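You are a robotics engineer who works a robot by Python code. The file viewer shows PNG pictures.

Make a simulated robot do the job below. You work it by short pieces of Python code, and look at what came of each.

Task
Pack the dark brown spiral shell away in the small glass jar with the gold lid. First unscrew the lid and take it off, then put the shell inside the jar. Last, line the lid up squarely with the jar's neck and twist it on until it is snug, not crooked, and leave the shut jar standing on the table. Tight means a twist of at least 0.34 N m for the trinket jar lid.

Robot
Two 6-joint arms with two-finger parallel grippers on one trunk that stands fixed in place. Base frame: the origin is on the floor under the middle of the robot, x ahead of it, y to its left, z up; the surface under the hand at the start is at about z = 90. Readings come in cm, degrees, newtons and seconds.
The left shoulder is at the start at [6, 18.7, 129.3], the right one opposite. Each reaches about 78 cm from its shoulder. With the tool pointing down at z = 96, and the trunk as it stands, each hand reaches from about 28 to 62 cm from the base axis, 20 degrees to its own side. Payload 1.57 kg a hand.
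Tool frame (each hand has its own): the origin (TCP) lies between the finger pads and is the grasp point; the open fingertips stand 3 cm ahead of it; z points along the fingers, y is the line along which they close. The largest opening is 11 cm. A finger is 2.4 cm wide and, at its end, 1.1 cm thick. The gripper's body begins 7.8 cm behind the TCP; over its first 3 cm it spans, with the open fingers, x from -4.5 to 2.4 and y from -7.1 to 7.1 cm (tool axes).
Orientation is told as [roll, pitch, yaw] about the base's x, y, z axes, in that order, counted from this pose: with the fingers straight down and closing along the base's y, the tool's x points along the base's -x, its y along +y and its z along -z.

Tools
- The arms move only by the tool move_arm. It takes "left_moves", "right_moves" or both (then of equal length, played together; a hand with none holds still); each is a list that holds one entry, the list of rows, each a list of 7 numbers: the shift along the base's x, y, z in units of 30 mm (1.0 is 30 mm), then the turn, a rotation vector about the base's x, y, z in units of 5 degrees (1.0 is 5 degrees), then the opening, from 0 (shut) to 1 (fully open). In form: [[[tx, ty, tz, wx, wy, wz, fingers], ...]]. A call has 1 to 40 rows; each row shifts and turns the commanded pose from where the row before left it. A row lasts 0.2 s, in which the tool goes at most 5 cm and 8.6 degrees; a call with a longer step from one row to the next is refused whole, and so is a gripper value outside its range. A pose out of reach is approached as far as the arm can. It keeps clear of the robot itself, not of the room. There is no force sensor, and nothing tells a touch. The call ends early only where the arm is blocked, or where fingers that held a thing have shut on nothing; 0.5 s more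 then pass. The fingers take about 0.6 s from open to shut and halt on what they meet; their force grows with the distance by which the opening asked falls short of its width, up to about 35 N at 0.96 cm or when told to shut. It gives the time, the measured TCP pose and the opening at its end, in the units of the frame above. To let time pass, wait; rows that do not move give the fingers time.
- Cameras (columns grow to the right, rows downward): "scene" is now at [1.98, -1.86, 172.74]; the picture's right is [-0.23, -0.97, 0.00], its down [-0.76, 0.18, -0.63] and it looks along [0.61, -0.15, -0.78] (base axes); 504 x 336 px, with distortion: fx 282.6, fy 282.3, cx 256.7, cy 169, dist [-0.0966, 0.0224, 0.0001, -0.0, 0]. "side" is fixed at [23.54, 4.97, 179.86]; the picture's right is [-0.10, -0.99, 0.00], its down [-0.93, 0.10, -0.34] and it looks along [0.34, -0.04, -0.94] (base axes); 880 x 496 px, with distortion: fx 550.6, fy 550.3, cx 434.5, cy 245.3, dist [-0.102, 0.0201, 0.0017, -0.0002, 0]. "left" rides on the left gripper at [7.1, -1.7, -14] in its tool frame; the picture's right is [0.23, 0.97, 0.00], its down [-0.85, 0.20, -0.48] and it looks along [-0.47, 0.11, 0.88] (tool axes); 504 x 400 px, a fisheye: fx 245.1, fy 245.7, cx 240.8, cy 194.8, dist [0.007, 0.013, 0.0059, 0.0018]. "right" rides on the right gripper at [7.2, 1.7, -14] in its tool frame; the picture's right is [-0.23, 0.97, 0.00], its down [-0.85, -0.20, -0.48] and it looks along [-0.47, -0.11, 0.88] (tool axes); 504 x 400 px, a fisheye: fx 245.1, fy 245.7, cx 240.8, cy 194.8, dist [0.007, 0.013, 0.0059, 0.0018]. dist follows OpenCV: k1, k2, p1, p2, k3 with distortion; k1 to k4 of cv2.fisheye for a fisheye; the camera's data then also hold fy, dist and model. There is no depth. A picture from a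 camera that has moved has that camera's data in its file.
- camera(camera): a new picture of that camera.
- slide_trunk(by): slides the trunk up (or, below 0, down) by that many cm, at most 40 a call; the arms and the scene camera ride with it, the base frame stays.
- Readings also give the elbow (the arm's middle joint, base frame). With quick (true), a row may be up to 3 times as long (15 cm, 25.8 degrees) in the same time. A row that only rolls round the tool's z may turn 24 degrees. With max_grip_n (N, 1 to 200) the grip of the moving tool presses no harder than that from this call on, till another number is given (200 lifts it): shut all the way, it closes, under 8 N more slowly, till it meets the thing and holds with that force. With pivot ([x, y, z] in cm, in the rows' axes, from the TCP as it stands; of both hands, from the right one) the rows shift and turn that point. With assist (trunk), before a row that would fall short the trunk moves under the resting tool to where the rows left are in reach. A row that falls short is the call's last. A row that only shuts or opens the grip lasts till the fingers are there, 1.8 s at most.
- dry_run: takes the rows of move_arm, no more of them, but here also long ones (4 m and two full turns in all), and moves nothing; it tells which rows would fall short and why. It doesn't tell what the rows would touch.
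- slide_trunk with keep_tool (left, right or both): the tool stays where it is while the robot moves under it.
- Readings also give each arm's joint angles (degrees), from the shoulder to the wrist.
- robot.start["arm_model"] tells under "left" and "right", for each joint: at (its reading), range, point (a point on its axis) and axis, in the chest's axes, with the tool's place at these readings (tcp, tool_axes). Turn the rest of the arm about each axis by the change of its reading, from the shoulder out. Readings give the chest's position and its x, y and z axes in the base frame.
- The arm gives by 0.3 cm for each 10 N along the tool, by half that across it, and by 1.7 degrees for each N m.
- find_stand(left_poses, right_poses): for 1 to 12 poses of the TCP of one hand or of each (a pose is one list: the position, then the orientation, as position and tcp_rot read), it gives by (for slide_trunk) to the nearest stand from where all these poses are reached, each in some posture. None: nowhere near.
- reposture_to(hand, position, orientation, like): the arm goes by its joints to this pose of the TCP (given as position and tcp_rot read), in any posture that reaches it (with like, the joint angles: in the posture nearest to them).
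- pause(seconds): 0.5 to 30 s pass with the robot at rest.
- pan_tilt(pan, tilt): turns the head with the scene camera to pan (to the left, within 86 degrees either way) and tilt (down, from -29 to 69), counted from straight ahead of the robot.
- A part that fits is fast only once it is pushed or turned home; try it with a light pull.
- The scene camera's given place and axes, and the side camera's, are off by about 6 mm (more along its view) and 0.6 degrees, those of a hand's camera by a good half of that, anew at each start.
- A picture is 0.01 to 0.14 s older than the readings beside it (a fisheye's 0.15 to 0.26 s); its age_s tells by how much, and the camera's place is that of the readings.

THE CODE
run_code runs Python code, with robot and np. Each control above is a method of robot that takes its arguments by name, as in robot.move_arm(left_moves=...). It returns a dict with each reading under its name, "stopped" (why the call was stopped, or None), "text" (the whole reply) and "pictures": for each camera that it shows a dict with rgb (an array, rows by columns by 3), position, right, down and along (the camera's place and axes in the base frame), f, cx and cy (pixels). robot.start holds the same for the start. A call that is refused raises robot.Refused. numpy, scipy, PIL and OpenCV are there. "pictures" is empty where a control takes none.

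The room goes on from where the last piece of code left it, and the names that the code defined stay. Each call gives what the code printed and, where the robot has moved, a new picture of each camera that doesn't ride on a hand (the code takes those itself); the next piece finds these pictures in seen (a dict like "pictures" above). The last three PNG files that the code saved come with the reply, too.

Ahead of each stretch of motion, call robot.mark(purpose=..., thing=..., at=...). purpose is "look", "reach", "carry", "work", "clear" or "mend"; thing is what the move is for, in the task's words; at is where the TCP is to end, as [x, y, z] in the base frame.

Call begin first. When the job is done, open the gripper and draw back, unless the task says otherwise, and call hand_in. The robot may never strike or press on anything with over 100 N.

Request:
begin()

```text
The code runs in /workdir/runs/start0.
time: 0.0
left_position: [41.62, 23.68, 123.76]
left_tcp_rot: [-0.2, 0.1, -0.1]
left_finger_gap: 11.02
left_joint angles: [8.0, 17.0, 0.0, 97.4, 0.1, 65.4, -8.1]
left_elbow: [17.7, 20.2, 155.53]
right_position: [46.37, -19.75, 121.75]
right_tcp_rot: [0.0, 0.1, 0.0]
right_finger_gap: 11.0
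right_joint angles: [1.4, 26.8, 0.0, 87.2, 0.0, 66.0, -1.4]
right_elbow: [21.95, -19.07, 153.58]
trunk travel left (down, up): [-82.1, 16.9]
chest position: [0.22, 0.07, 129.28]
chest axes: [[1.0, -0.0002, -0.0013], [0.0002, 1.0, -0.0001], [0.0013, 0.0001, 1.0]]
head pan, tilt: [-13.6, 51.1]
at 0 s; pictures: scene, side
```

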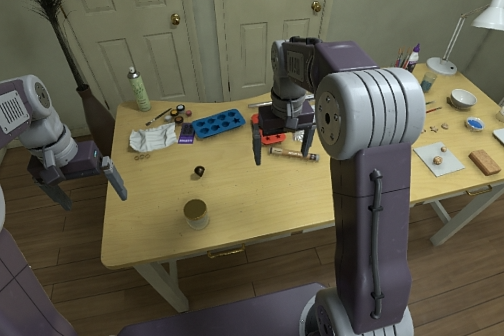

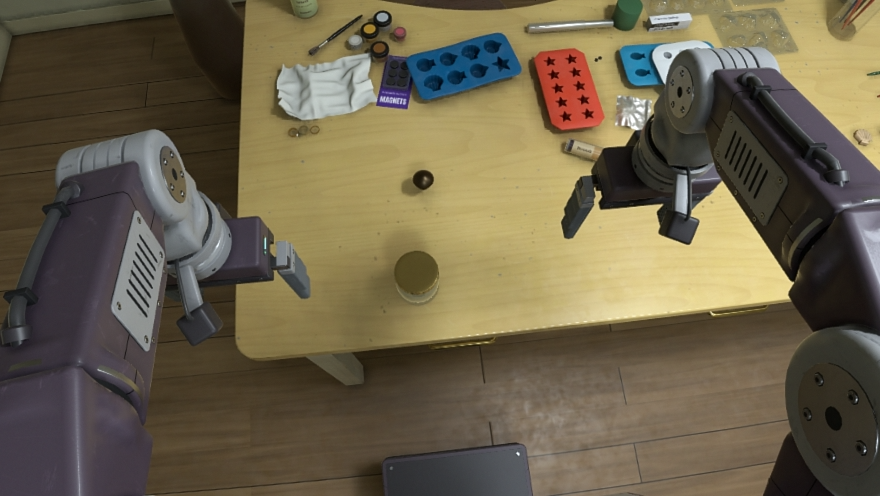

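```python
import cv2, json
from PIL import Image
print(robot.start.keys())
print(robot.start['text'])
print(json.dumps(robot.start['arm_model'], default=lambda o: np.asarray(o).tolist()))
P={}
for c in ['scene','side','left','right']:
    r=robot.camera(camera=c)
    P[c]=r['pictures'][c]
    print(c,{k:v for k,v in P[c].items() if k!='rgb'})
def crop(p,box,s,name):
    im=Image.fromarray(p['rgb'].astype(np.uint8)).crop(box)
    im=im.resize((im.width*s,im.height*s),Image.BICUBIC); im.save(name)
crop(P['side'],(370,150,470,320),7,'a.png')
crop(P['scene'],(160,150,240,245),10,'b.png')
Image.fromarray(np.hstack([P['left']['rgb'],P['right']['rgb']])).resize((2016,800),Image.BICUBIC).save('c.png')
```

```text
dict_keys(['stopped', 'text', 'time', 'left_position', 'left_tcp_rot', 'left_finger_gap', 'left_joint angles', 'left_elbow', 'right_position', 'right_tcp_rot', 'right_finger_gap', 'right_joint angles', 'right_elbow', 'trunk travel left (down, up)', 'chest position', 'chest axes', 'head pan, tilt', 'pictures', 'arm_model'])
time: 0.0
left_position: [41.62, 23.68, 123.76]
left_tcp_rot: [-0.2, 0.1, -0.1]
left_finger_gap: 11.02
left_joint angles: [8.0, 17.0, 0.0, 97.4, 0.1, 65.4, -8.1]
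left_elbow: [17.7, 20.2, 155.53]
right_position: [46.37, -19.75, 121.75]
right_tcp_rot: [0.0, 0.1, 0.0]
right_finger_gap: 11.0
right_joint angles: [1.4, 26.8, 0.0, 87.2, 0.0, 66.0, -1.4]
right_elbow: [21.95, -19.07, 153.58]
trunk travel left (down, up): [-82.1, 16.9]
chest position: [0.22, 0.07, 129.28]
chest axes: [[1.0, -0.0002, -0.0013], [0.0002, 1.0, -0.0001], [0.0013, 0.0001, 1.0]]
head pan, tilt: [-13.6, 51.1]
{"left": {"at": [7.98, 17.03, 0.0, 97.43, 0.15, 65.43, -8.14], "range": [[-129.0, 129.0], [-18.0, 155.0], [0.0, 0.0], [2.0, 147.0], [-164.0, 164.0], [-55.0, 115.0], [-172.0, 172.0]], "point": [[5.84, 18.73, -9.96], [5.83, 18.73, 0.04], [8.3, 19.07, 8.24], [17.24, 20.33, 26.4], [25.86, 21.54, 26.12], [41.27, 23.7, 19.06], [41.3, 23.68, 12.06]], "axis": [[-0.0013, -0.0001, 1.0], [-0.1388, 0.9903, -0.0001], [0.0, 0.0, 0.0], [-0.1388, 0.9903, -0.0001], [-0.9019, -0.1264, 0.413], [-0.1399, 0.9902, -0.0024], [-0.0035, 0.002, 1.0]], "slides": [false, false, false, false, false, false, false], "tcp": [41.36, 23.65, -5.24], "tool_axes": [[-1.0, 0.0016, -0.0035], [0.0016, 1.0, -0.0019], [0.0035, -0.002, -1.0]]}, "right": {"at": [1.4, 26.84, 0.0, 87.18, -0.01, 65.97, -1.38], "range": [[-129.0, 129.0], [-18.0, 155.0], [0.0, 0.0], [2.0, 147.0], [-164.0, 164.0], [-55.0, 115.0], [-172.0, 172.0]], "point": [[5.84, -18.75, -9.96], [5.83, -18.75, 0.04], [9.68, -18.84, 7.69], [21.67, -19.14, 24.04], [30.37, -19.35, 23.83], [45.98, -19.73, 16.9], [46.0, -19.73, 9.9]], "axis": [[0.0013, 0.0001, -1.0], [0.0244, 0.9997, 0.0001], [0.0, 0.0, 0.0], [0.0244, 0.9997, 0.0001], [0.9137, -0.0223, -0.4057], [0.0244, 0.9997, 0.0], [0.0017, 0.0, -1.0]], "slides": [false, false, false, false, false, false, false], "tcp": [46.02, -19.73, -7.4], "tool_axes": [[-1.0, 0.0003, -0.0017], [0.0003, 1.0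, 0.0], [0.0017, 0.0, -1.0]]}}
scene {'position': array([  1.98,  -1.86, 172.74]), 'right': array([-2.35e-01, -9.72e-01,  4.00e-04]), 'down': array([-0.7571,  0.1828, -0.6272]), 'along': array([ 0.6096, -0.1477, -0.7788]), 'f': 282.6, 'cx': 256.7, 'cy': 169.0, 'fy': 282.3, 'dist': array([-0.0966,  0.0224,  0.0001, -0.    ,  0.    ]), 'model': 'radial', 'age_s': 0.055}
side {'position': array([ 23.54,   4.97, 179.86]), 'right': array([-0.102 , -0.9948,  0.    ]), 'down': array([-0.9344,  0.0958, -0.343 ]), 'along': array([ 0.3412, -0.035 , -0.9393]), 'f': 550.6, 'cx': 434.5, 'cy': 245.3, 'fy': 550.3, 'dist': array([-0.102 ,  0.0201,  0.0017, -0.0002,  0.    ]), 'model': 'radial', 'age_s': 0.087}
left {'position': array([ 34.45,  21.98, 137.77]), 'right': array([-0.2268,  0.974 , -0.0018]), 'down': array([0.8544, 0.1999, 0.4797]), 'along': array([ 0.4675,  0.1073, -0.8774]), 'f': 245.1, 'cx': 240.8, 'cy': 194.8, 'fy': 245.7, 'dist': array([0.007 , 0.013 , 0.0059, 0.0018]), 'model': 'fisheye', 'age_s': 0.199}
right {'position': array([ 39.2 , -17.96, 135.54]), 'right': array([0.2282, 0.9736, 0.001 ]), 'down': array([ 0.8552, -0.2009,  0.4777]), 'along': array([ 0.4654, -0.1081, -0.8785]), 'f': 245.1, 'cx': 240.8, 'cy': 194.8, 'fy': 245.7, 'dist': array([0.007 , 0.013 , 0.0059, 0.0018]), 'model': 'fisheye', 'age_s': 0.234}
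at 0 s; pictures: a.png, b.png
```

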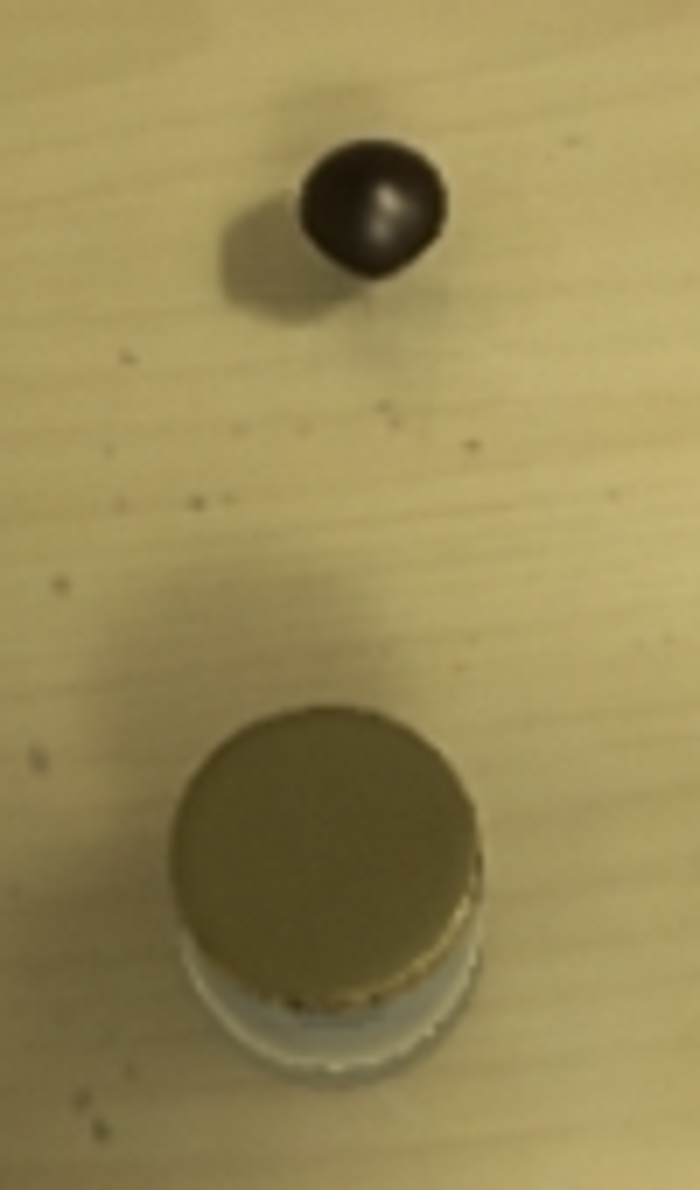

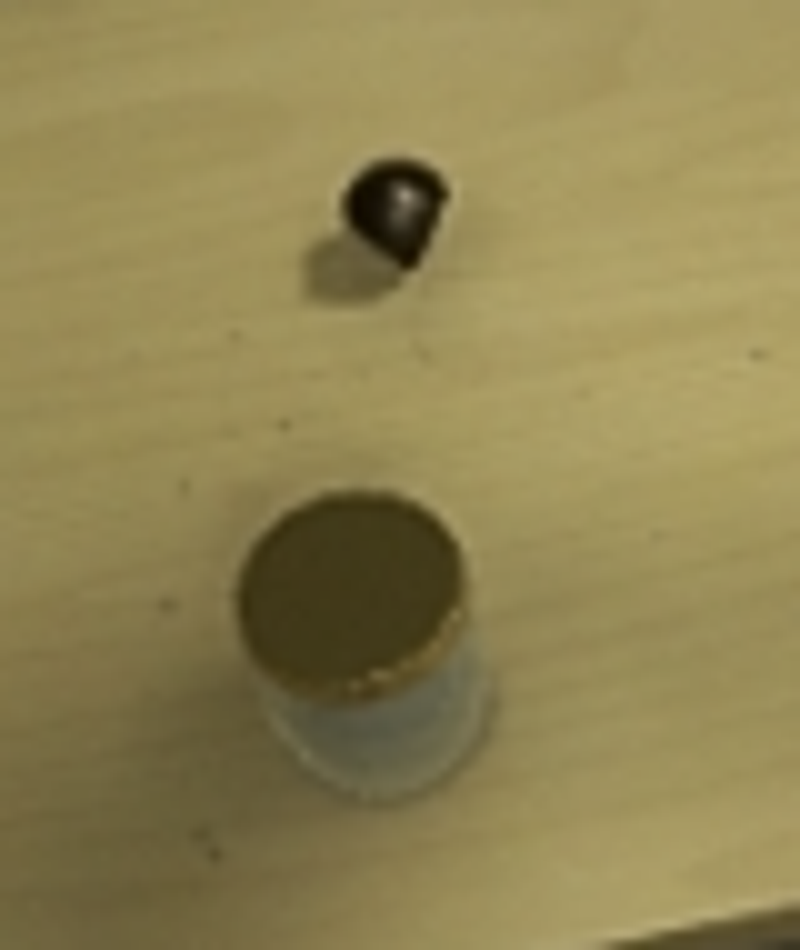

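View /workdir/runs/start0/c.png

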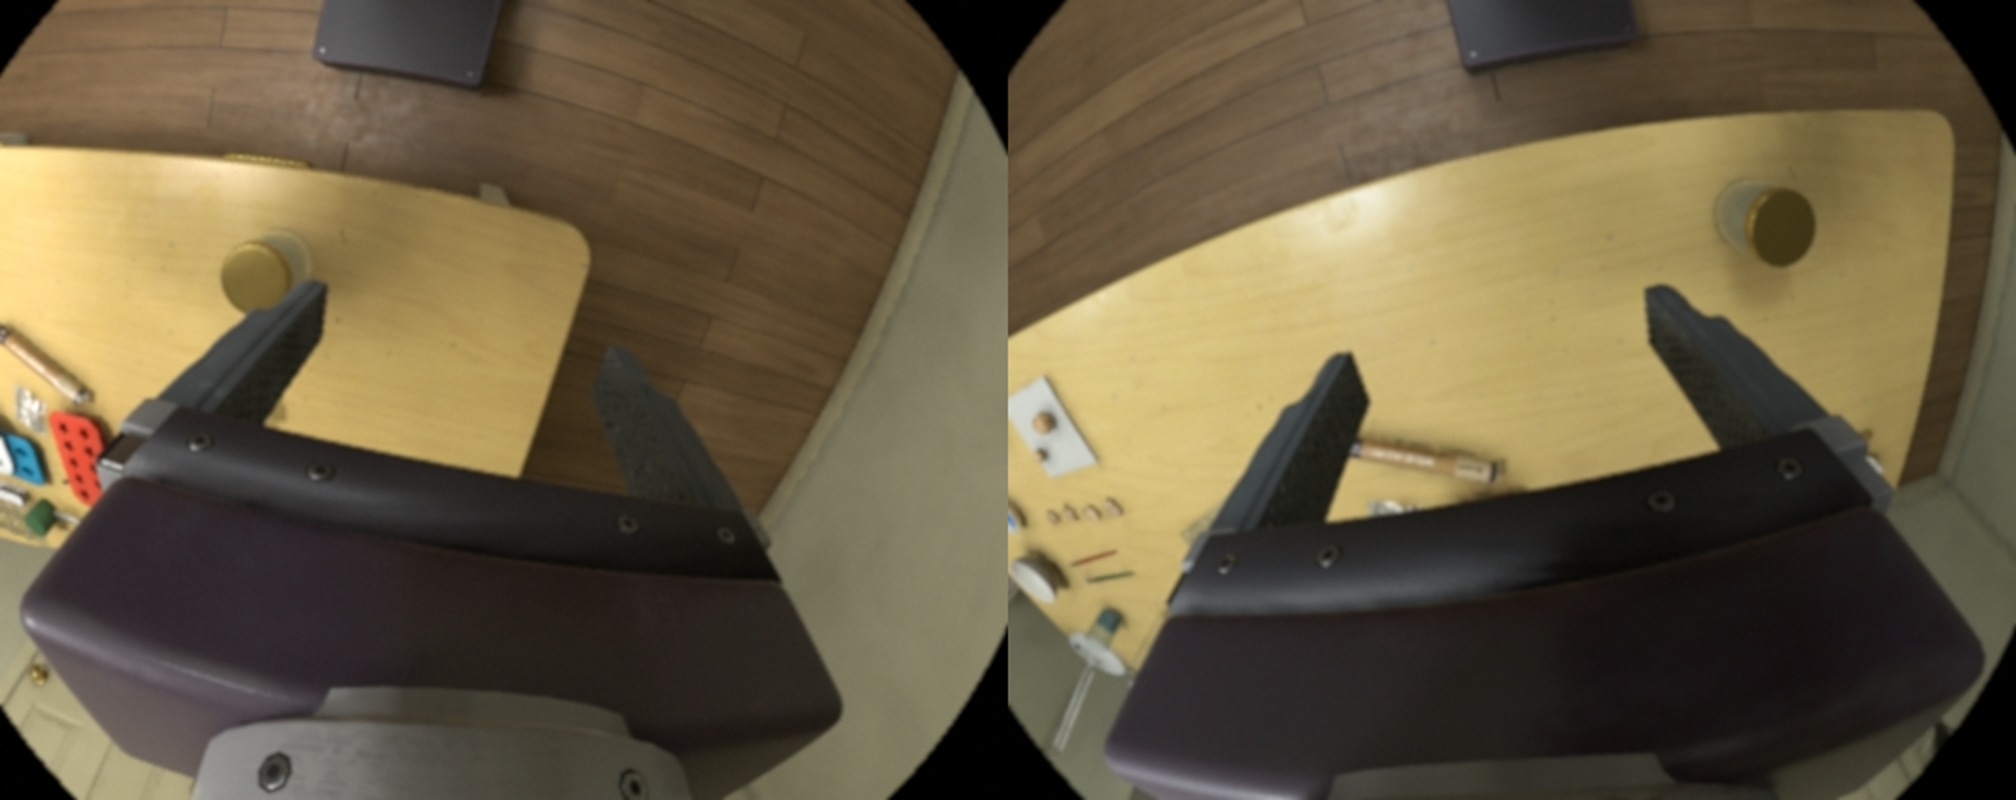

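```python
from scipy.spatial.transform import Rotation as Rot
from scipy.optimize import least_squares
def Kmat(p): return np.array([[p['f'],0,p['cx']],[0,p['fy'],p['cy']],[0,0,1.]])
def Rc(p):
    M=np.array([p['right'],p['down'],p['along']],float)
    u,s,vt=np.linalg.svd(M); return u@vt
def ray(p,uv):
    pts=np.array(uv,float).reshape(-1,1,2)
    if p['model']=='fisheye': n=cv2.fisheye.undistortPoints(pts,Kmat(p),np.array(p['dist'],float))
    else: n=cv2.undistortPoints(pts,Kmat(p),np.array(p['dist'],float))
    n=n.reshape(-1,2); d=np.c_[n,np.ones(len(n))]@Rc(p)
    d/=np.linalg.norm(d,axis=1)[:,None]
    return d if len(d)>1 else d[0]
def proj(p,X):
    X=np.array(X,float).reshape(-1,3); c=(X-p['position'])@Rc(p).T
    if p['model']=='fisheye':
        r=np.hypot(c[:,0],c[:,1]); th=np.arctan2(r,c[:,2]); k=p['dist']
        td=th*(1+k[0]*th**2+k[1]*th**4+k[2]*th**6+k[3]*th**8)
        s=td/np.maximum(r,1e-9)
        return np.c_[p['cx']+p['f']*c[:,0]*s,p['cy']+p['fy']*c[:,1]*s]
    uv,_=cv2.projectPoints(c,np.zeros(3),np.zeros(3),Kmat(p),np.array(p['dist'],float))
    return uv.reshape(-1,2)
def onz(p,uv,z):
    d=ray(p,uv); return p['position']+d*((z-p['position'][2])/d[...,2:3] if d.ndim>1 else (z-p['position'][2])/d[2])
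def tri(obs):
    A=np.zeros((3,3));b=np.zeros(3)
    for p,uv in obs:
        d=ray(p,uv);M=np.eye(3)-np.outer(d,d);A+=M;b+=M@p['position']
    X=np.linalg.solve(A,b)
    return X,[np.round(proj(p,X)[0]-uv,1) for p,uv in obs]
np.set_printoptions(precision=2,suppress=True)
lid=[(P['side'],(370+326/7-.5,150+853/7-.5)),(P['scene'],(160+351/10-.5,150+590/10-.5)),(P['left'],(254/2-.5,278/2-.5)),(P['right'],((1783-1008)/2-.5,227/2-.5))]
print(tri(lid)); print(tri(lid[:2])); print(tri(lid[2:]))
sh=[(P['side'],(370+374/7-.5,150+207/7-.5)),(P['scene'],(160+396/10-.5,150+208/10-.5))]
print(tri(sh))
crop(P['left'],(90,95,180,175),10,'a.png')
crop(P['right'],(335,70,425,150),10,'b.png')
crop(P['scene'],(380,40,504,190),7,'c.png')
```

```text
(array([49.04,  5.21, 98.88]), [array([-0. , -0.3]), array([ 2.9, -0. ]), array([2.1, 1.5]), array([ 2.8, -1.1])])
(array([ 48.39,   5.55, 100.42]), [array([-2.2,  1. ]), array([ 1.1, -0.6])])
(array([49.06,  4.69, 98.71]), [array([-0.1,  0.9]), array([-0.2, -0.9])])
(array([65.56,  2.9 , 96.91]), [array([-1.7,  0.7]), array([ 0.8, -0.4])])
at 0 s; pictures: a.png, b.png, c.png
```

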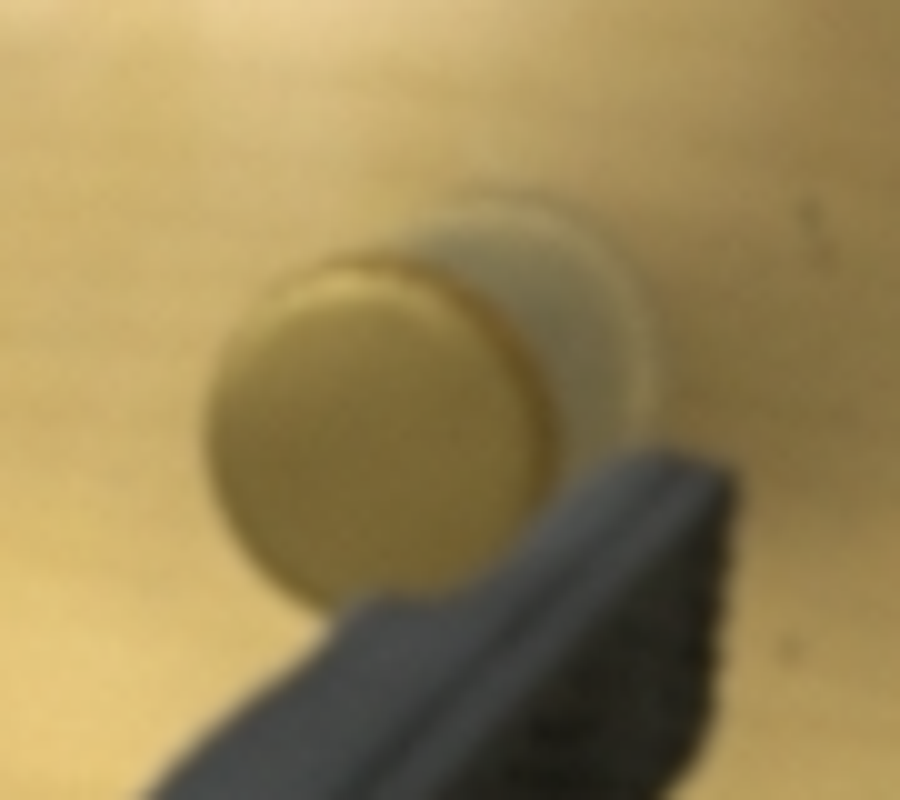

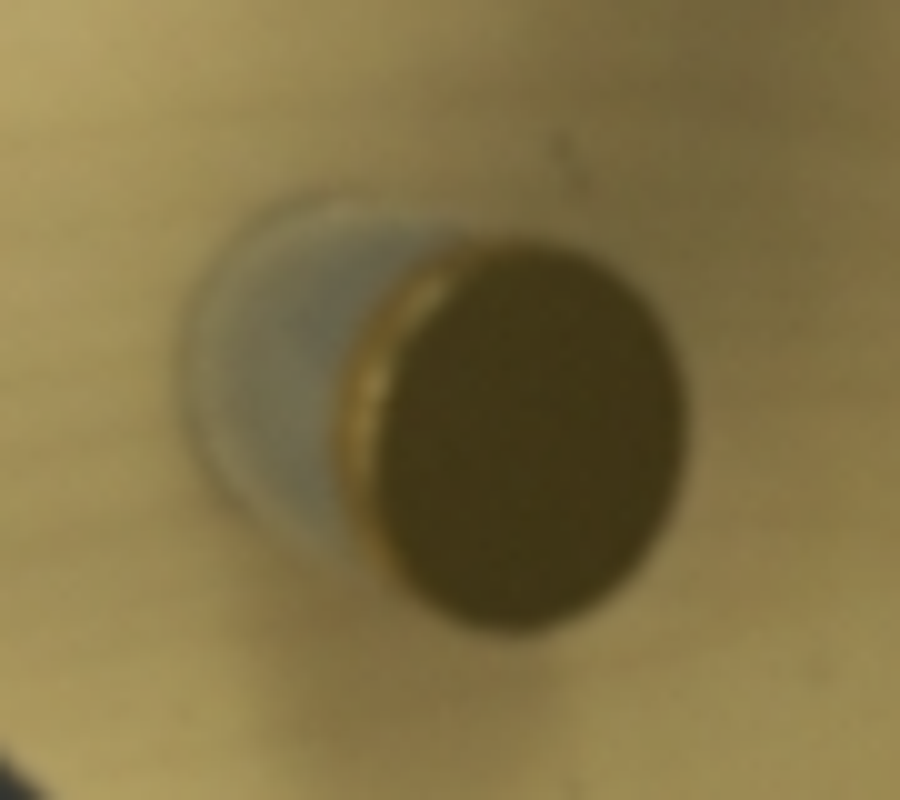

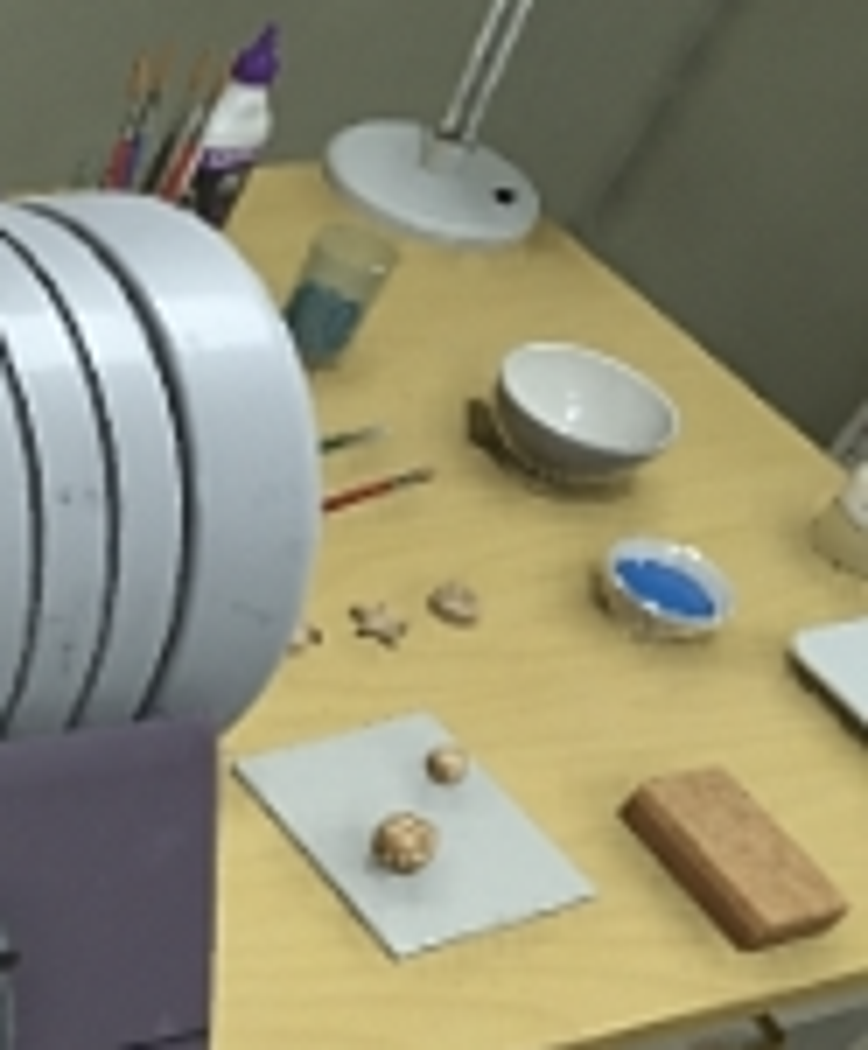

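```python
def avgpic(c,n=6):
    ps=[robot.camera(camera=c)['pictures'][c] for i in range(n)]
    p=dict(ps[-1]); p['rgb']=np.mean([q['rgb'].astype(float) for q in ps],0); 
    p['sd']=np.std([q['rgb'].astype(float) for q in ps],0).mean()
    return p
P={c:avgpic(c) for c in P}
print([P[c]['sd'] for c in P])
def rect(p,z,x0,x1,y0,y1,s):
    xs=np.arange(x1,x0,-1/s); ys=np.arange(y1,y0,-1/s)
    X,Y=np.meshgrid(xs,ys,indexing='ij')
    uv=proj(p,np.c_[X.ravel(),Y.ravel(),np.full(X.size,z)]).astype(np.float32).reshape(X.shape+(2,))
    return cv2.remap(p['rgb'].astype(np.float32),uv[...,0],uv[...,1],cv2.INTER_CUBIC)
def hp(im,sg=8,g=6):
    a=im.mean(2); b=cv2.GaussianBlur(a,(0,0),sg); return np.clip(128+g*150*(a-b)/(b+10),0,255).astype(np.uint8)
ims=[hp(rect(P[c],90,34,74,-20,36,12)) for c in ['side','scene','left','right']]
Image.fromarray(np.vstack([np.hstack(ims[:2]),np.hstack(ims[2:])])).save('a.png')
```

```text
[np.float64(0.6628881486198787), np.float64(0.6844750730765489), np.float64(2.3540385765172607), np.float64(7.014924601253714)]
at 0 s; pictures: a.png
```

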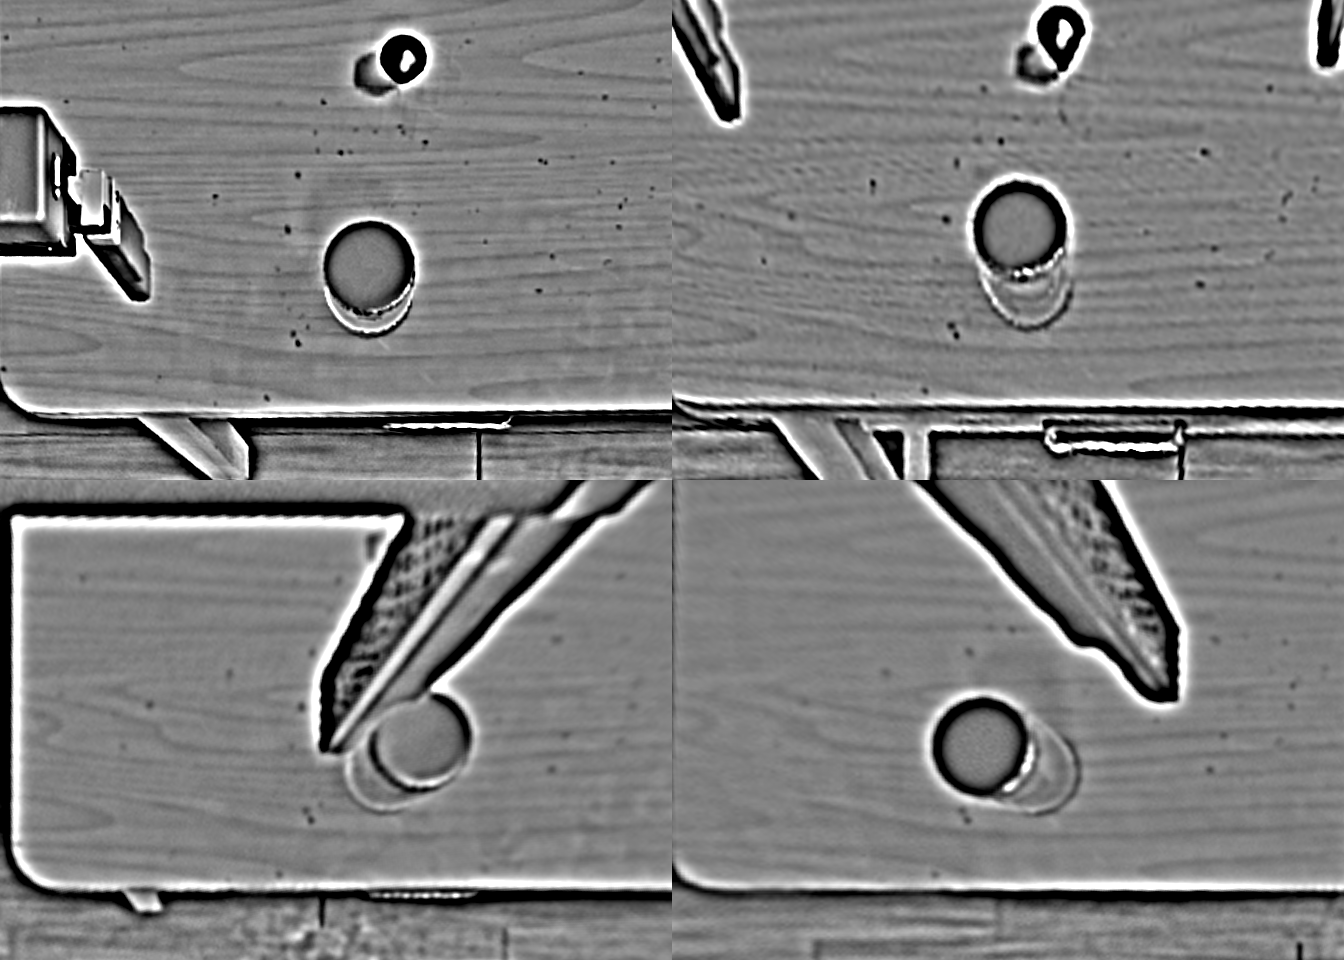

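```python
S=[dict(side=(297,343),scene=(283,335),left=(311,340),right=(295,340)),
dict(side=(266,398),scene=(252,391),left=(280,394),right=(265,395)),
dict(side=(288,230),scene=(274,219),left=(301,227)),
dict(side=(297,175),scene=(285,163),left=(312,172),right=(298,171)),
dict(side=(216,197),scene=(201,185),left=(230,195),right=(214,193)),
dict(side=(538,291),scene=(528,284),left=(551,289),right=(538,290)),
dict(side=(553,256),scene=(543,248),left=(567,254),right=(554,255)),
dict(side=(544,162),scene=(533,152),left=(557,159),right=(543,160)),
dict(side=(604,98),scene=(598,89),left=(620,96),right=(607,97))]
R0={c:rect(P[c],90,34,74,-20,36,12).mean(2) for c in P}
obs=[]
for i,s in enumerate(S):
    for c,(u,v) in s.items():
        a=R0[c]; d=cv2.GaussianBlur(a,(0,0),2.2)-cv2.GaussianBlur(a,(0,0),5)
        w=d[v-3:v+4,u-3:u+4]; j,k=np.unravel_index(w.argmin(),w.shape); v2,u2=v-3+j,u-3+k
        du=0.5*(d[v2,u2-1]-d[v2,u2+1])/(d[v2,u2-1]+d[v2,u2+1]-2*d[v2,u2]); dv=0.5*(d[v2-1,u2]-d[v2+1,u2])/(d[v2-1,u2]+d[v2+1,u2]-2*d[v2,u2])
        if abs(du)>1 or abs(dv)>1 or abs(u2-u)>2 or abs(v2-v)>2: u2,v2,du,dv=u,v,0,0
        obs.append((i,c,proj(P[c],[74-(v2+dv)/12,36-(u2+du)/12,90])[0]))
def corr(p,e):
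    q=dict(p); R=Rc(p)
    q['position']=np.array(p['position'])+np.array(e[:3])@R
    R2=Rot.from_rotvec(np.radians(e[3:6])).as_matrix().T@R
    q['right'],q['down'],q['along']=R2
    return q
cams=['side','scene','left','right']
lidobs=dict(side=lid[0][1],scene=lid[1][1],left=(90+372/10-.5,95+447/10-.5),right=(335+532/10-.5,70+438/10-.5))
def res(v):
    E={c:v[6*i:6*i+6] for i,c in enumerate(cams)}; z=v[24]; L=v[25:28]; pts=v[28:].reshape(-1,2)
    Q={c:corr(P[c],E[c]) for c in cams}; r=[]
    for i,c,uv in obs: r+=list((proj(Q[c],[*pts[i],z])[0]-uv)/0.25)
    for c in cams: r+=list((proj(Q[c],L)[0]-lidobs[c])/0.5)
    for c in cams:
        k=1 if c in('side','scene') else .55
        r+=list(E[c]/(k*np.array([.35,.35,.6,.35,.35,.35])))
    r.append((z-90)/.5)
    return np.array(r)
v0=np.r_[np.zeros(24),90,49,5,99,np.array([[74-s['side'][1]/12,36-s['side'][0]/12] for s in S]).ravel()]
sol=least_squares(res,v0); v=sol.x; sd=np.sqrt(np.diag(np.linalg.inv(sol.jac.T@sol.jac)))
print(sol.cost,v[:24].reshape(4,6),v[24:28],sd[24:28])
E={c:v[6*i:6*i+6] for i,c in enumerate(cams)}
Q={c:corr(P[c],E[c]) for c in cams}
spots=np.c_[v[28:].reshape(-1,2),np.full(len(S),v[24])]; ZT=v[24]; LID=v[25:28]
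def circ(c,r,n=60):
    t=np.linspace(0,2*np.pi,n); return np.c_[c[0]+r*np.cos(t),c[1]+r*np.sin(t),np.full(n,c[2])]
def overlay(p,box,s,sets=(),name=None,gain=1):
    im=Image.fromarray(np.clip(p['rgb']*float(gain),0,255).astype(np.uint8)).crop(box); im=np.array(im.resize((int(im.width*s),int(im.height*s)),Image.BICUBIC))
    cols=[(255,0,0),(0,255,255),(0,255,0),(255,0,255),(0,0,255),(255,255,255)]
    for k,X in enumerate(sets):
        for u,w in (proj(p,X)+.5-np.array(box[:2]))*s-.5:
            if abs(u)<1e4 and abs(w)<1e4: cv2.circle(im,(int(round(u)),int(round(w))),1,cols[k%6],-1)
    if name: Image.fromarray(im).save(name)
    return im
sets=[circ(LID,3.35),circ(LID-[0,0,1.3],3.35),circ([*LID[:2],ZT],3.6)]
ims=[]
for c in cams:
    u,w=proj(Q[c],LID-[0,0,4])[0].astype(int); h=40 if c=='side' else 32 if c!='scene' else 20
    ims.append(overlay(Q[c],(u-h,w-h,u+h,w+h),280/h,sets))
Image.fromarray(np.vstack([np.hstack(ims[:2]),np.hstack(ims[2:])])).save('a.png')
print(tri([(Q['side'],sh[0][1]),(Q['scene'],sh[1][1])]))
```

```text
24.980641745306194 [[ 0.02 -0.01  0.39  0.09  0.31  0.27]
 [ 0.23 -0.07  1.21 -0.18  0.61 -0.29]
 [ 0.28  0.11 -0.22  0.    0.21  0.07]
 [-0.21 -0.06  0.1  -0.11 -0.11 -0.17]] [90.42 49.32  4.77 98.08] [0.34 0.2  0.16 0.32]
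(array([67.45,  1.9 , 93.53]), [array([-0.1,  0. ]), array([ 0., -0.])])
at 0 s; pictures: a.png
```

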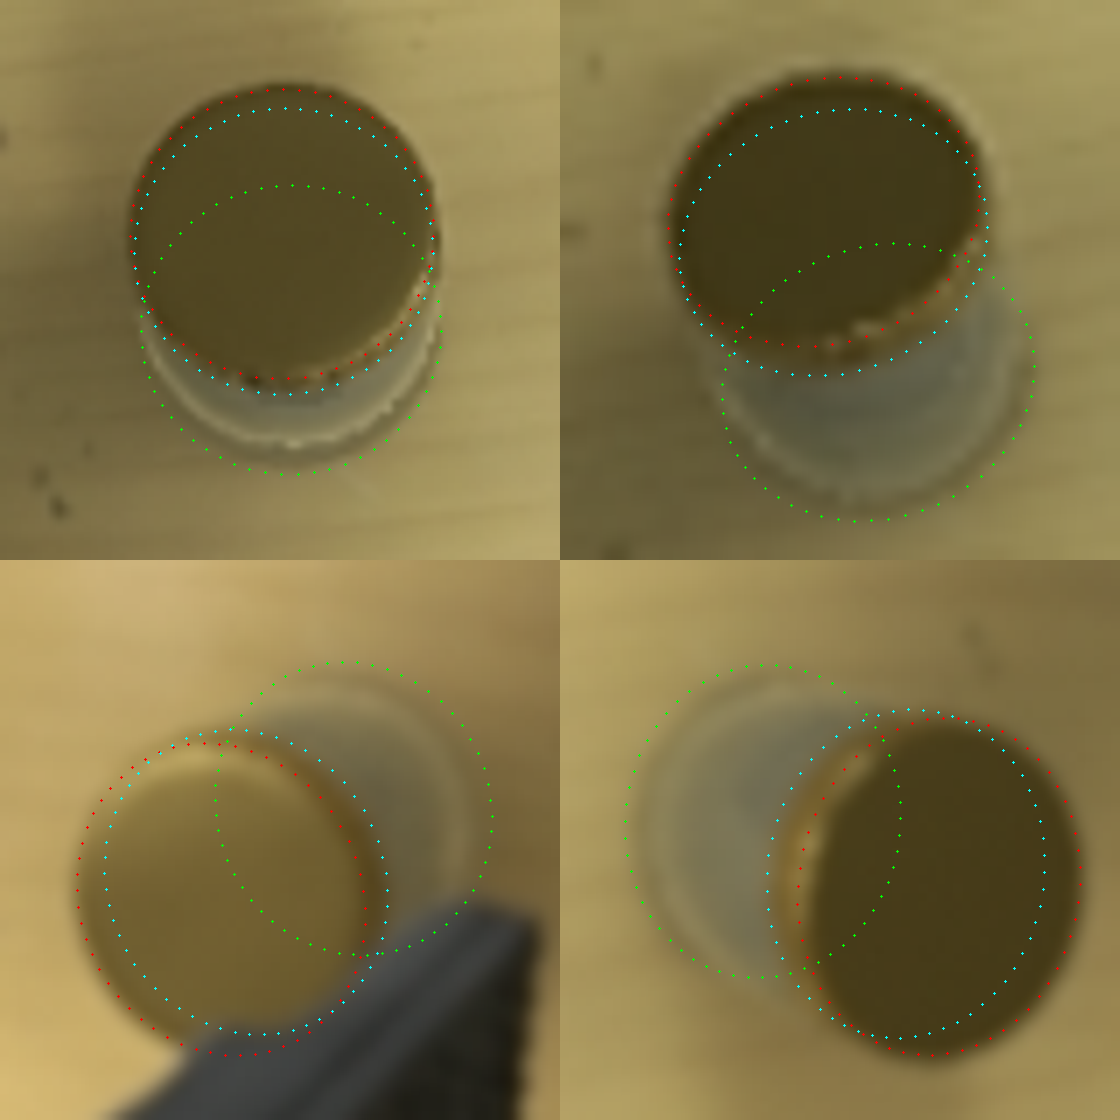

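```python
RT0=np.diag([-1.,1,-1])
def Rof(rpy): return Rot.from_euler('xyz',rpy,degrees=True).as_matrix()@RT0
def rpy(R): return Rot.from_matrix(R@RT0).as_euler('xyz',degrees=True)
def Rz(a): return Rot.from_euler('z',a,degrees=True).as_matrix()
def Rside(az,down):
    a,d=np.radians([az,down]); z=np.array([np.cos(a)*np.cos(d),np.sin(a)*np.cos(d),-np.sin(d)])
    x=np.array([np.cos(a)*np.sin(d),np.sin(a)*np.sin(d),np.cos(d)]); return np.c_[x,np.cross(z,x),z]
AM=robot.start['arm_model']; CH=np.array(robot.start['chest position']); CA=np.array(robot.start['chest axes']).T
def fk(h,q):
    m=AM[h]; p=np.array(m['tcp']); R=np.array(m['tool_axes']).T
    for i in range(6,-1,-1):
        if i==2: continue
        ax=np.array(m['axis'][i]); Ri=Rot.from_rotvec(ax/np.linalg.norm(ax)*np.radians(q[i]-m['at'][i])).as_matrix()
        p=Ri@(p-m['point'][i])+m['point'][i]; R=Ri@R
    return CH+CA@p, CA@R
def ik(h,p,R,q0):
    idx=[0,1,3,4,5,6]
    def f(x):
        q=np.zeros(7); q[idx]=x; pp,RR=fk(h,q)
        return np.r_[pp-p,20*Rot.from_matrix(RR@R.T).as_rotvec()]
    s=least_squares(f,np.array(q0,float)[idx]); q=np.zeros(7); q[idx]=s.x; return q,np.sqrt(2*s.cost)
last=robot.start
cmd={h:[np.array(last[h+'_position'],float),Rof(last[h+'_tcp_rot']),1.0] for h in('left','right')}
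def rows_of(h,poses):
    p,R,g=cmd[h]; rows=[]
    for p2,R2,g2 in poses:
        rows.append([*((np.array(p2)-p)/3),*(np.degrees(Rot.from_matrix(R2@R.T).as_rotvec())/5),float(g2)]); p,R=np.array(p2),R2
    return [[[float(x) for x in r] for r in rows]]
def show(r):
    for h in('left','right'):
        p=np.array(r[h+'_position']); R=Rof(r[h+'_tcp_rot'])
        print(h,p,r[h+'_tcp_rot'],'gap',r[h+'_finger_gap'],'err',p-cmd[h][0],np.degrees(Rot.from_matrix(R@cmd[h][1].T).as_rotvec()),'q',r[h+'_joint angles'])
    print('t',r['time'],'stopped',r['stopped'],'chest',r['chest position'])
def go(left=None,right=None,dry=False,**kw):
    global last
    a={}
    if left: a['left_moves']=rows_of('left',left)
    if right: a['right_moves']=rows_of('right',right)
    if dry:
        for k in a:
            A=np.array(a[k][0]); print(k,len(A),'max step',np.linalg.norm(A[:,:3],axis=1).max()*3,np.linalg.norm(A[:,3:6],axis=1).max()*5)
        r=robot.dry_run(**a); print(r['text']); return r
    r=robot.move_arm(**a,**kw); last=r
    if left: cmd['left']=[np.array(left[-1][0],float),left[-1][1],left[-1][2]]
    if right: cmd['right']=[np.array(right[-1][0],float),right[-1][1],right[-1][2]]
    show(r); return r
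def ease(n,ramp=0.2):
    t=(np.arange(n)+.5)/n; w=np.minimum(1,np.minimum(t,1-t)/ramp) if ramp else np.ones(n); return np.cumsum(w)/w.sum()
def slerp(R1,R2,s): return Rot.from_rotvec(s*Rot.from_matrix(R2@R1.T).as_rotvec()).as_matrix()@R1
def bez(pts,s):
    pts=[np.array(p,float) for p in pts]
    while len(pts)>1: pts=[a*(1-s)+b*s for a,b in zip(pts[:-1],pts[1:])]
    return pts[0]
def trace(h,poses,every=3):
    q=last[h+'_joint angles']
    for i,(p,R,g) in enumerate(poses):
        q,e=ik(h,p,R,q)
        if i%every==0 or i==len(poses)-1: print(i,np.round(p,1),np.round(q),round(e,2))
J=np.array([49.32,4.77,93.0])
for az in (-60,-70,-80):
    RL=Rside(az,20); print(az,rpy(RL))
    pre=J-RL[:,2]*9.0
    L=[(bez([cmd['left'][0],pre-RL[:,2]*6+[0,0,3],pre],s),slerp(cmd['left'][1],RL,s),1) for s in ease(24,.15)]
    L2=[(J-RL[:,2]*1.5,RL,1)]
    trace('left',L+L2,6)
Rr=[(bez([cmd['right'][0],[49.3,4.8,116],[49.3,4.8,107]],s),Rz(-135*s)@slerp(cmd['right'][1],RT0,s),1) for s in ease(24,.15)]
trace('right',Rr,6)
```

```text
-60 [ -0.  70. 120.]
0 [ 41.6  23.6 123.5] [ 8. 18.  0. 97.  1. 65. -8.] 0.0
6 [ 42.1  20.4 113.3] [15. 35.  0. 98. 21. 60. -1.] 0.0
12 [ 43.   16.9 104.2] [22. 56.  0. 97. 49. 58. -1.] 0.0
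18 [44.3 13.7 98.1] [26. 74.  0. 98. 79. 64. -3.] 0.0
24 [48.6  6.  93.5] [ 13.  88.   0.  92. 107.  70.  -0.] 0.0
-70 [ -0.  70. 110.]
0 [ 41.7  23.6 123.5] [ 8. 18.  0. 97.  1. 65. -8.] 0.0
6 [ 43.   20.8 113.3] [14. 38.  0. 92. 18. 64.  0.] 0.0
12 [ 44.5  17.6 104.2] [20. 60.  0. 86. 41. 65.  6.] 0.0
18 [45.8 14.4 98.1] [25. 77.  0. 84. 66. 68.  9.] 0.0
24 [48.8  6.1 93.5] [14. 90.  0. 81. 92. 69. 10.] 0.0
-80 [ -0.  70. 100.]
0 [ 41.7  23.6 123.5] [ 8. 18.  0. 97.  1. 65. -8.] 0.0
6 [ 44.   21.1 113.3] [13. 41.  0. 87. 16. 67.  1.] 0.0
12 [ 46.1  18.  104.2] [19. 65.  0. 73. 36. 73. 11.] 0.0
18 [47.4 14.8 98.1] [23. 83.  0. 65. 57. 76. 20.] 0.0
24 [49.1  6.2 93.5] [14. 94.  0. 66. 79. 73. 22.] 0.0
0 [ 46.4 -19.4 121.7] [ 1. 27.  0. 87. -0. 66. -0.] 0.0
6 [ 47.7  -8.8 118.6] [-13.  34.   0.  82.   0.  64.  48.] 0.0
12 [ 48.7  -0.2 114.5] [-23.  45.   0.  72.   0.  63.  97.] 0.0
18 [ 49.2   4.2 109.8] [-28.  55.   0.  64.   0.  61. 142.] 0.0
23 [ 49.3   4.8 107. ] [-28.  58.   0.  63.  -0.  59. 163.] 0.0
at 0 s; pictures: none, as the robot has not moved
```

```python
RL=Rside(-70,20)
pre=J-RL[:,2]*8.0
N=22
L=[(bez([cmd['left'][0],pre-RL[:,2]*7+[0,0,2],pre],s),slerp(cmd['left'][1],RL,s),1) for s in ease(N,.18)]
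Rr=[(bez([cmd['right'][0],[49.3,4.8,119],[49.32,4.77,104.5]],s),Rz(-135*s)@slerp(cmd['right'][1],RT0,s),1-0.15*s) for s in ease(N,.18)]
go(L,Rr,dry=True)
L2=[(J-RL[:,2]*1.5,RL,1)]*12
R2=[(np.array([49.32,4.77,100]),Rz(-135+30*i)@RT0,.7) for i in range(12)]
go(L+L2,Rr+R2,dry=True);
```

```text
left_moves 22 max step 2.4270774042271945 6.867009734810616
right_moves 22 max step 2.4073913298802005 7.483204737655383
every row is in reach
left_moves 34 max step 6.500000000000002 6.867009734810616
right_moves 34 max step 4.5 30.000000000000018
every row is in reach
at 0 s; pictures: scene, side
```

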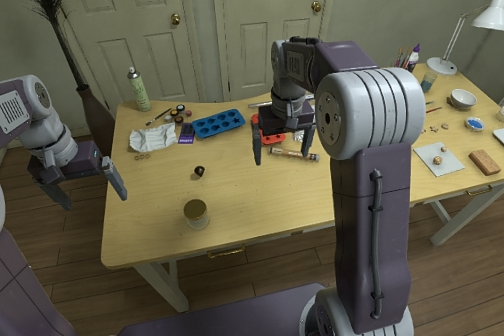

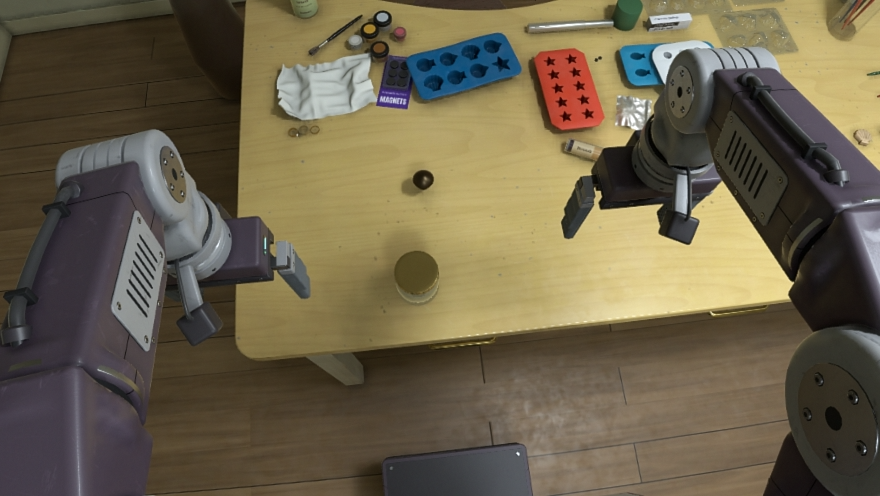

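```python
robot.mark(purpose="reach",thing="small glass jar and its gold lid",at=[49.3,4.8,100.0])
go(L,Rr)
def pics(cs=('side','scene','left','right'),n=3):
    return {c:avgpic(c,n) for c in cs}
def cq(PP): return {c:corr(PP[c],E[c]) for c in PP}
P1=pics(); Q1=cq(P1); r1=last
overlay(Q1['left'],(0,0,504,400),2.4,sets+[spots],'a.png'); overlay(Q1['right'],(0,0,504,400),2.4,sets+[spots],'b.png');
```

```text
left [46.67 11.84 95.9 ] [0.0, 69.9, 109.7] gap 11.02 err [-0.08  0.01  0.16] [ 0.09  0.03 -0.3 ] q [23.8, 84.5, 0.0, 87.0, 83.0, 70.7, 8.9]
right [ 49.03   4.83 104.44] [0.0, -0.2, -134.9] gap 9.41 err [-0.29  0.06 -0.06] [-0.14  0.14  0.1 ] q [-28.7, 60.1, 0.0, 64.8, -0.1, 55.2, 163.6]
t 5.6 stopped None chest [0.18, 0.23, 129.34]
at 6 s; pictures: scene, side, a.png, b.png
```

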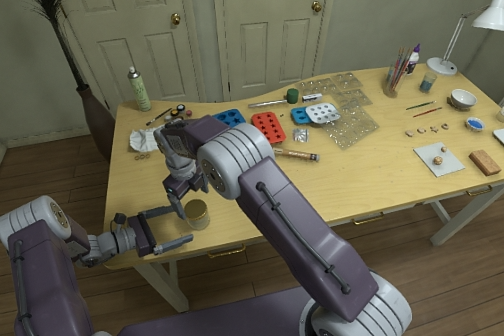

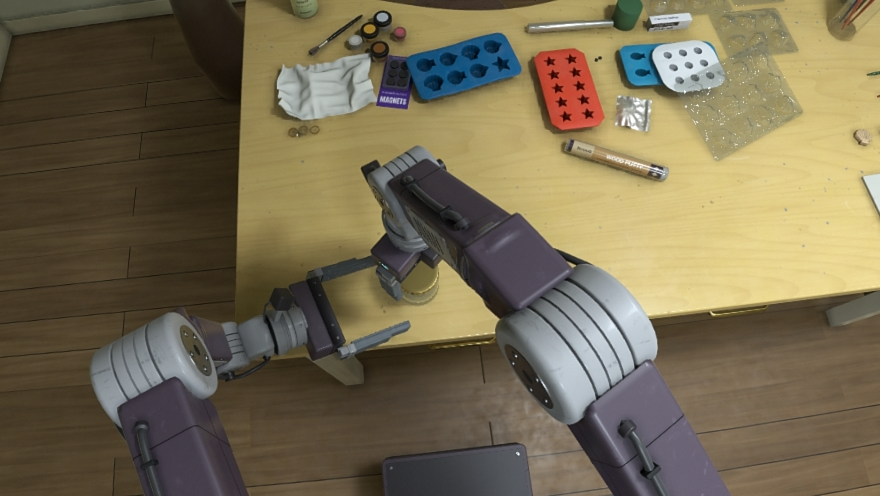

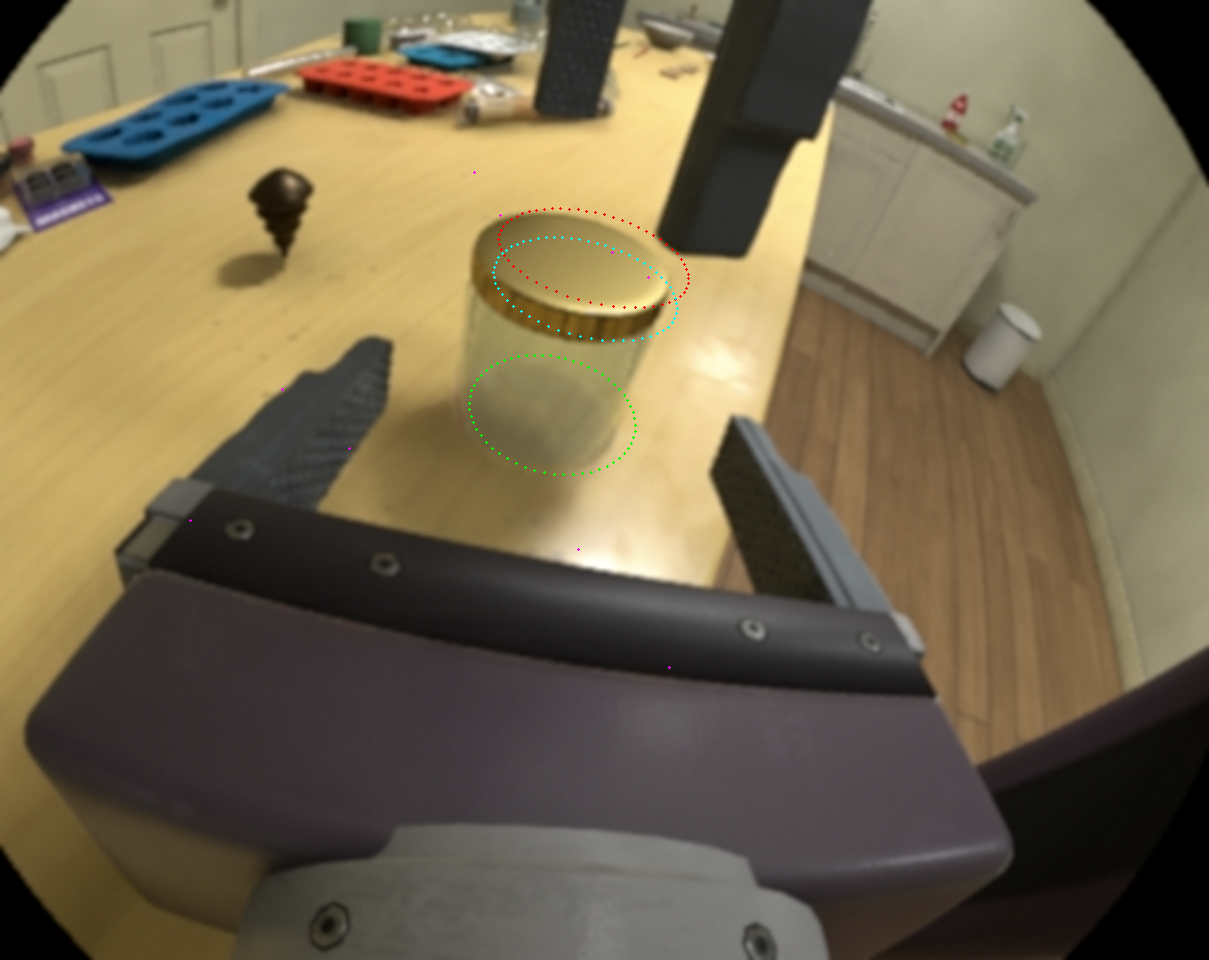

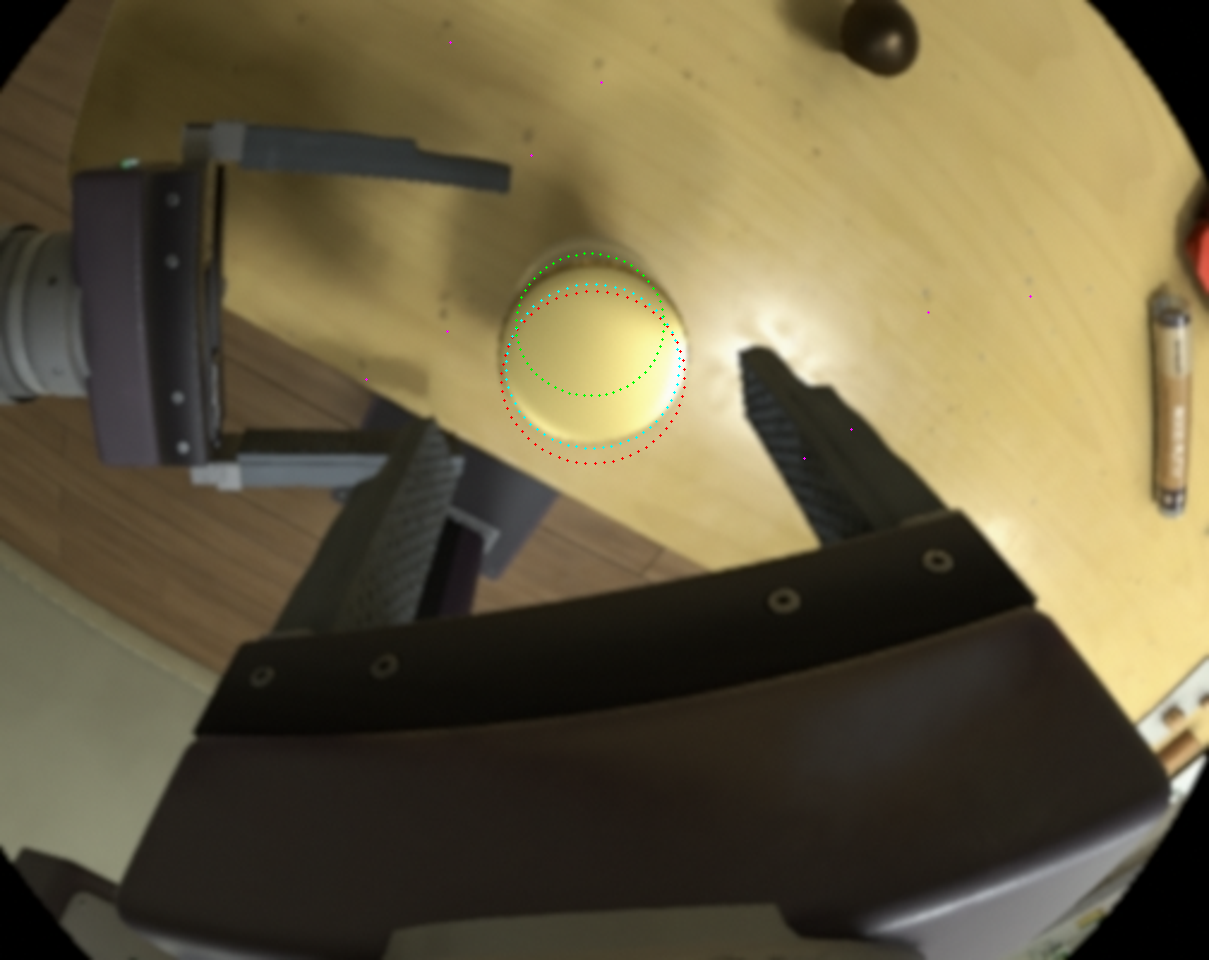

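```python
ims=[hp(rect(Q1[c],ZT,34,74,-20,36,12)) for c in ['side','scene','left','right']]
Image.fromarray(np.vstack([np.hstack(ims[:2]),np.hstack(ims[2:])])).save('a.png')
overlay(Q1['left'],(130,20,350,220),5,[],'b.png',1.3); overlay(Q1['right'],(150,50,350,220),6,[],'c.png',1.2);
for c in cams: print(c,P[c]['position'],P1[c]['position'],P1[c]['along'])
print(np.c_[(36-spots[:,1])*12,(74-spots[:,0])*12])
```

```text
side [ 23.54   4.97 179.86] [ 23.54   4.97 179.86] [ 0.34 -0.04 -0.94]
scene [  1.98  -1.86 172.74] [  2.07  -1.69 172.74] [ 0.61 -0.15 -0.78]
left [ 34.45  21.98 137.77] [ 44.61  22.41 107.3 ] [ 0.12 -0.66 -0.74]
right [ 39.2  -17.96 135.54] [ 55.49   8.99 118.31] [-0.41 -0.26 -0.88]
[[304.27 341.88]
 [272.83 395.83]
 [294.68 229.21]
 [305.28 175.11]
 [223.22 195.87]
 [543.23 291.52]
 [557.67 256.88]
 [548.76 162.97]
 [610.61  99.84]]
at 6 s; pictures: a.png, b.png, c.png
```

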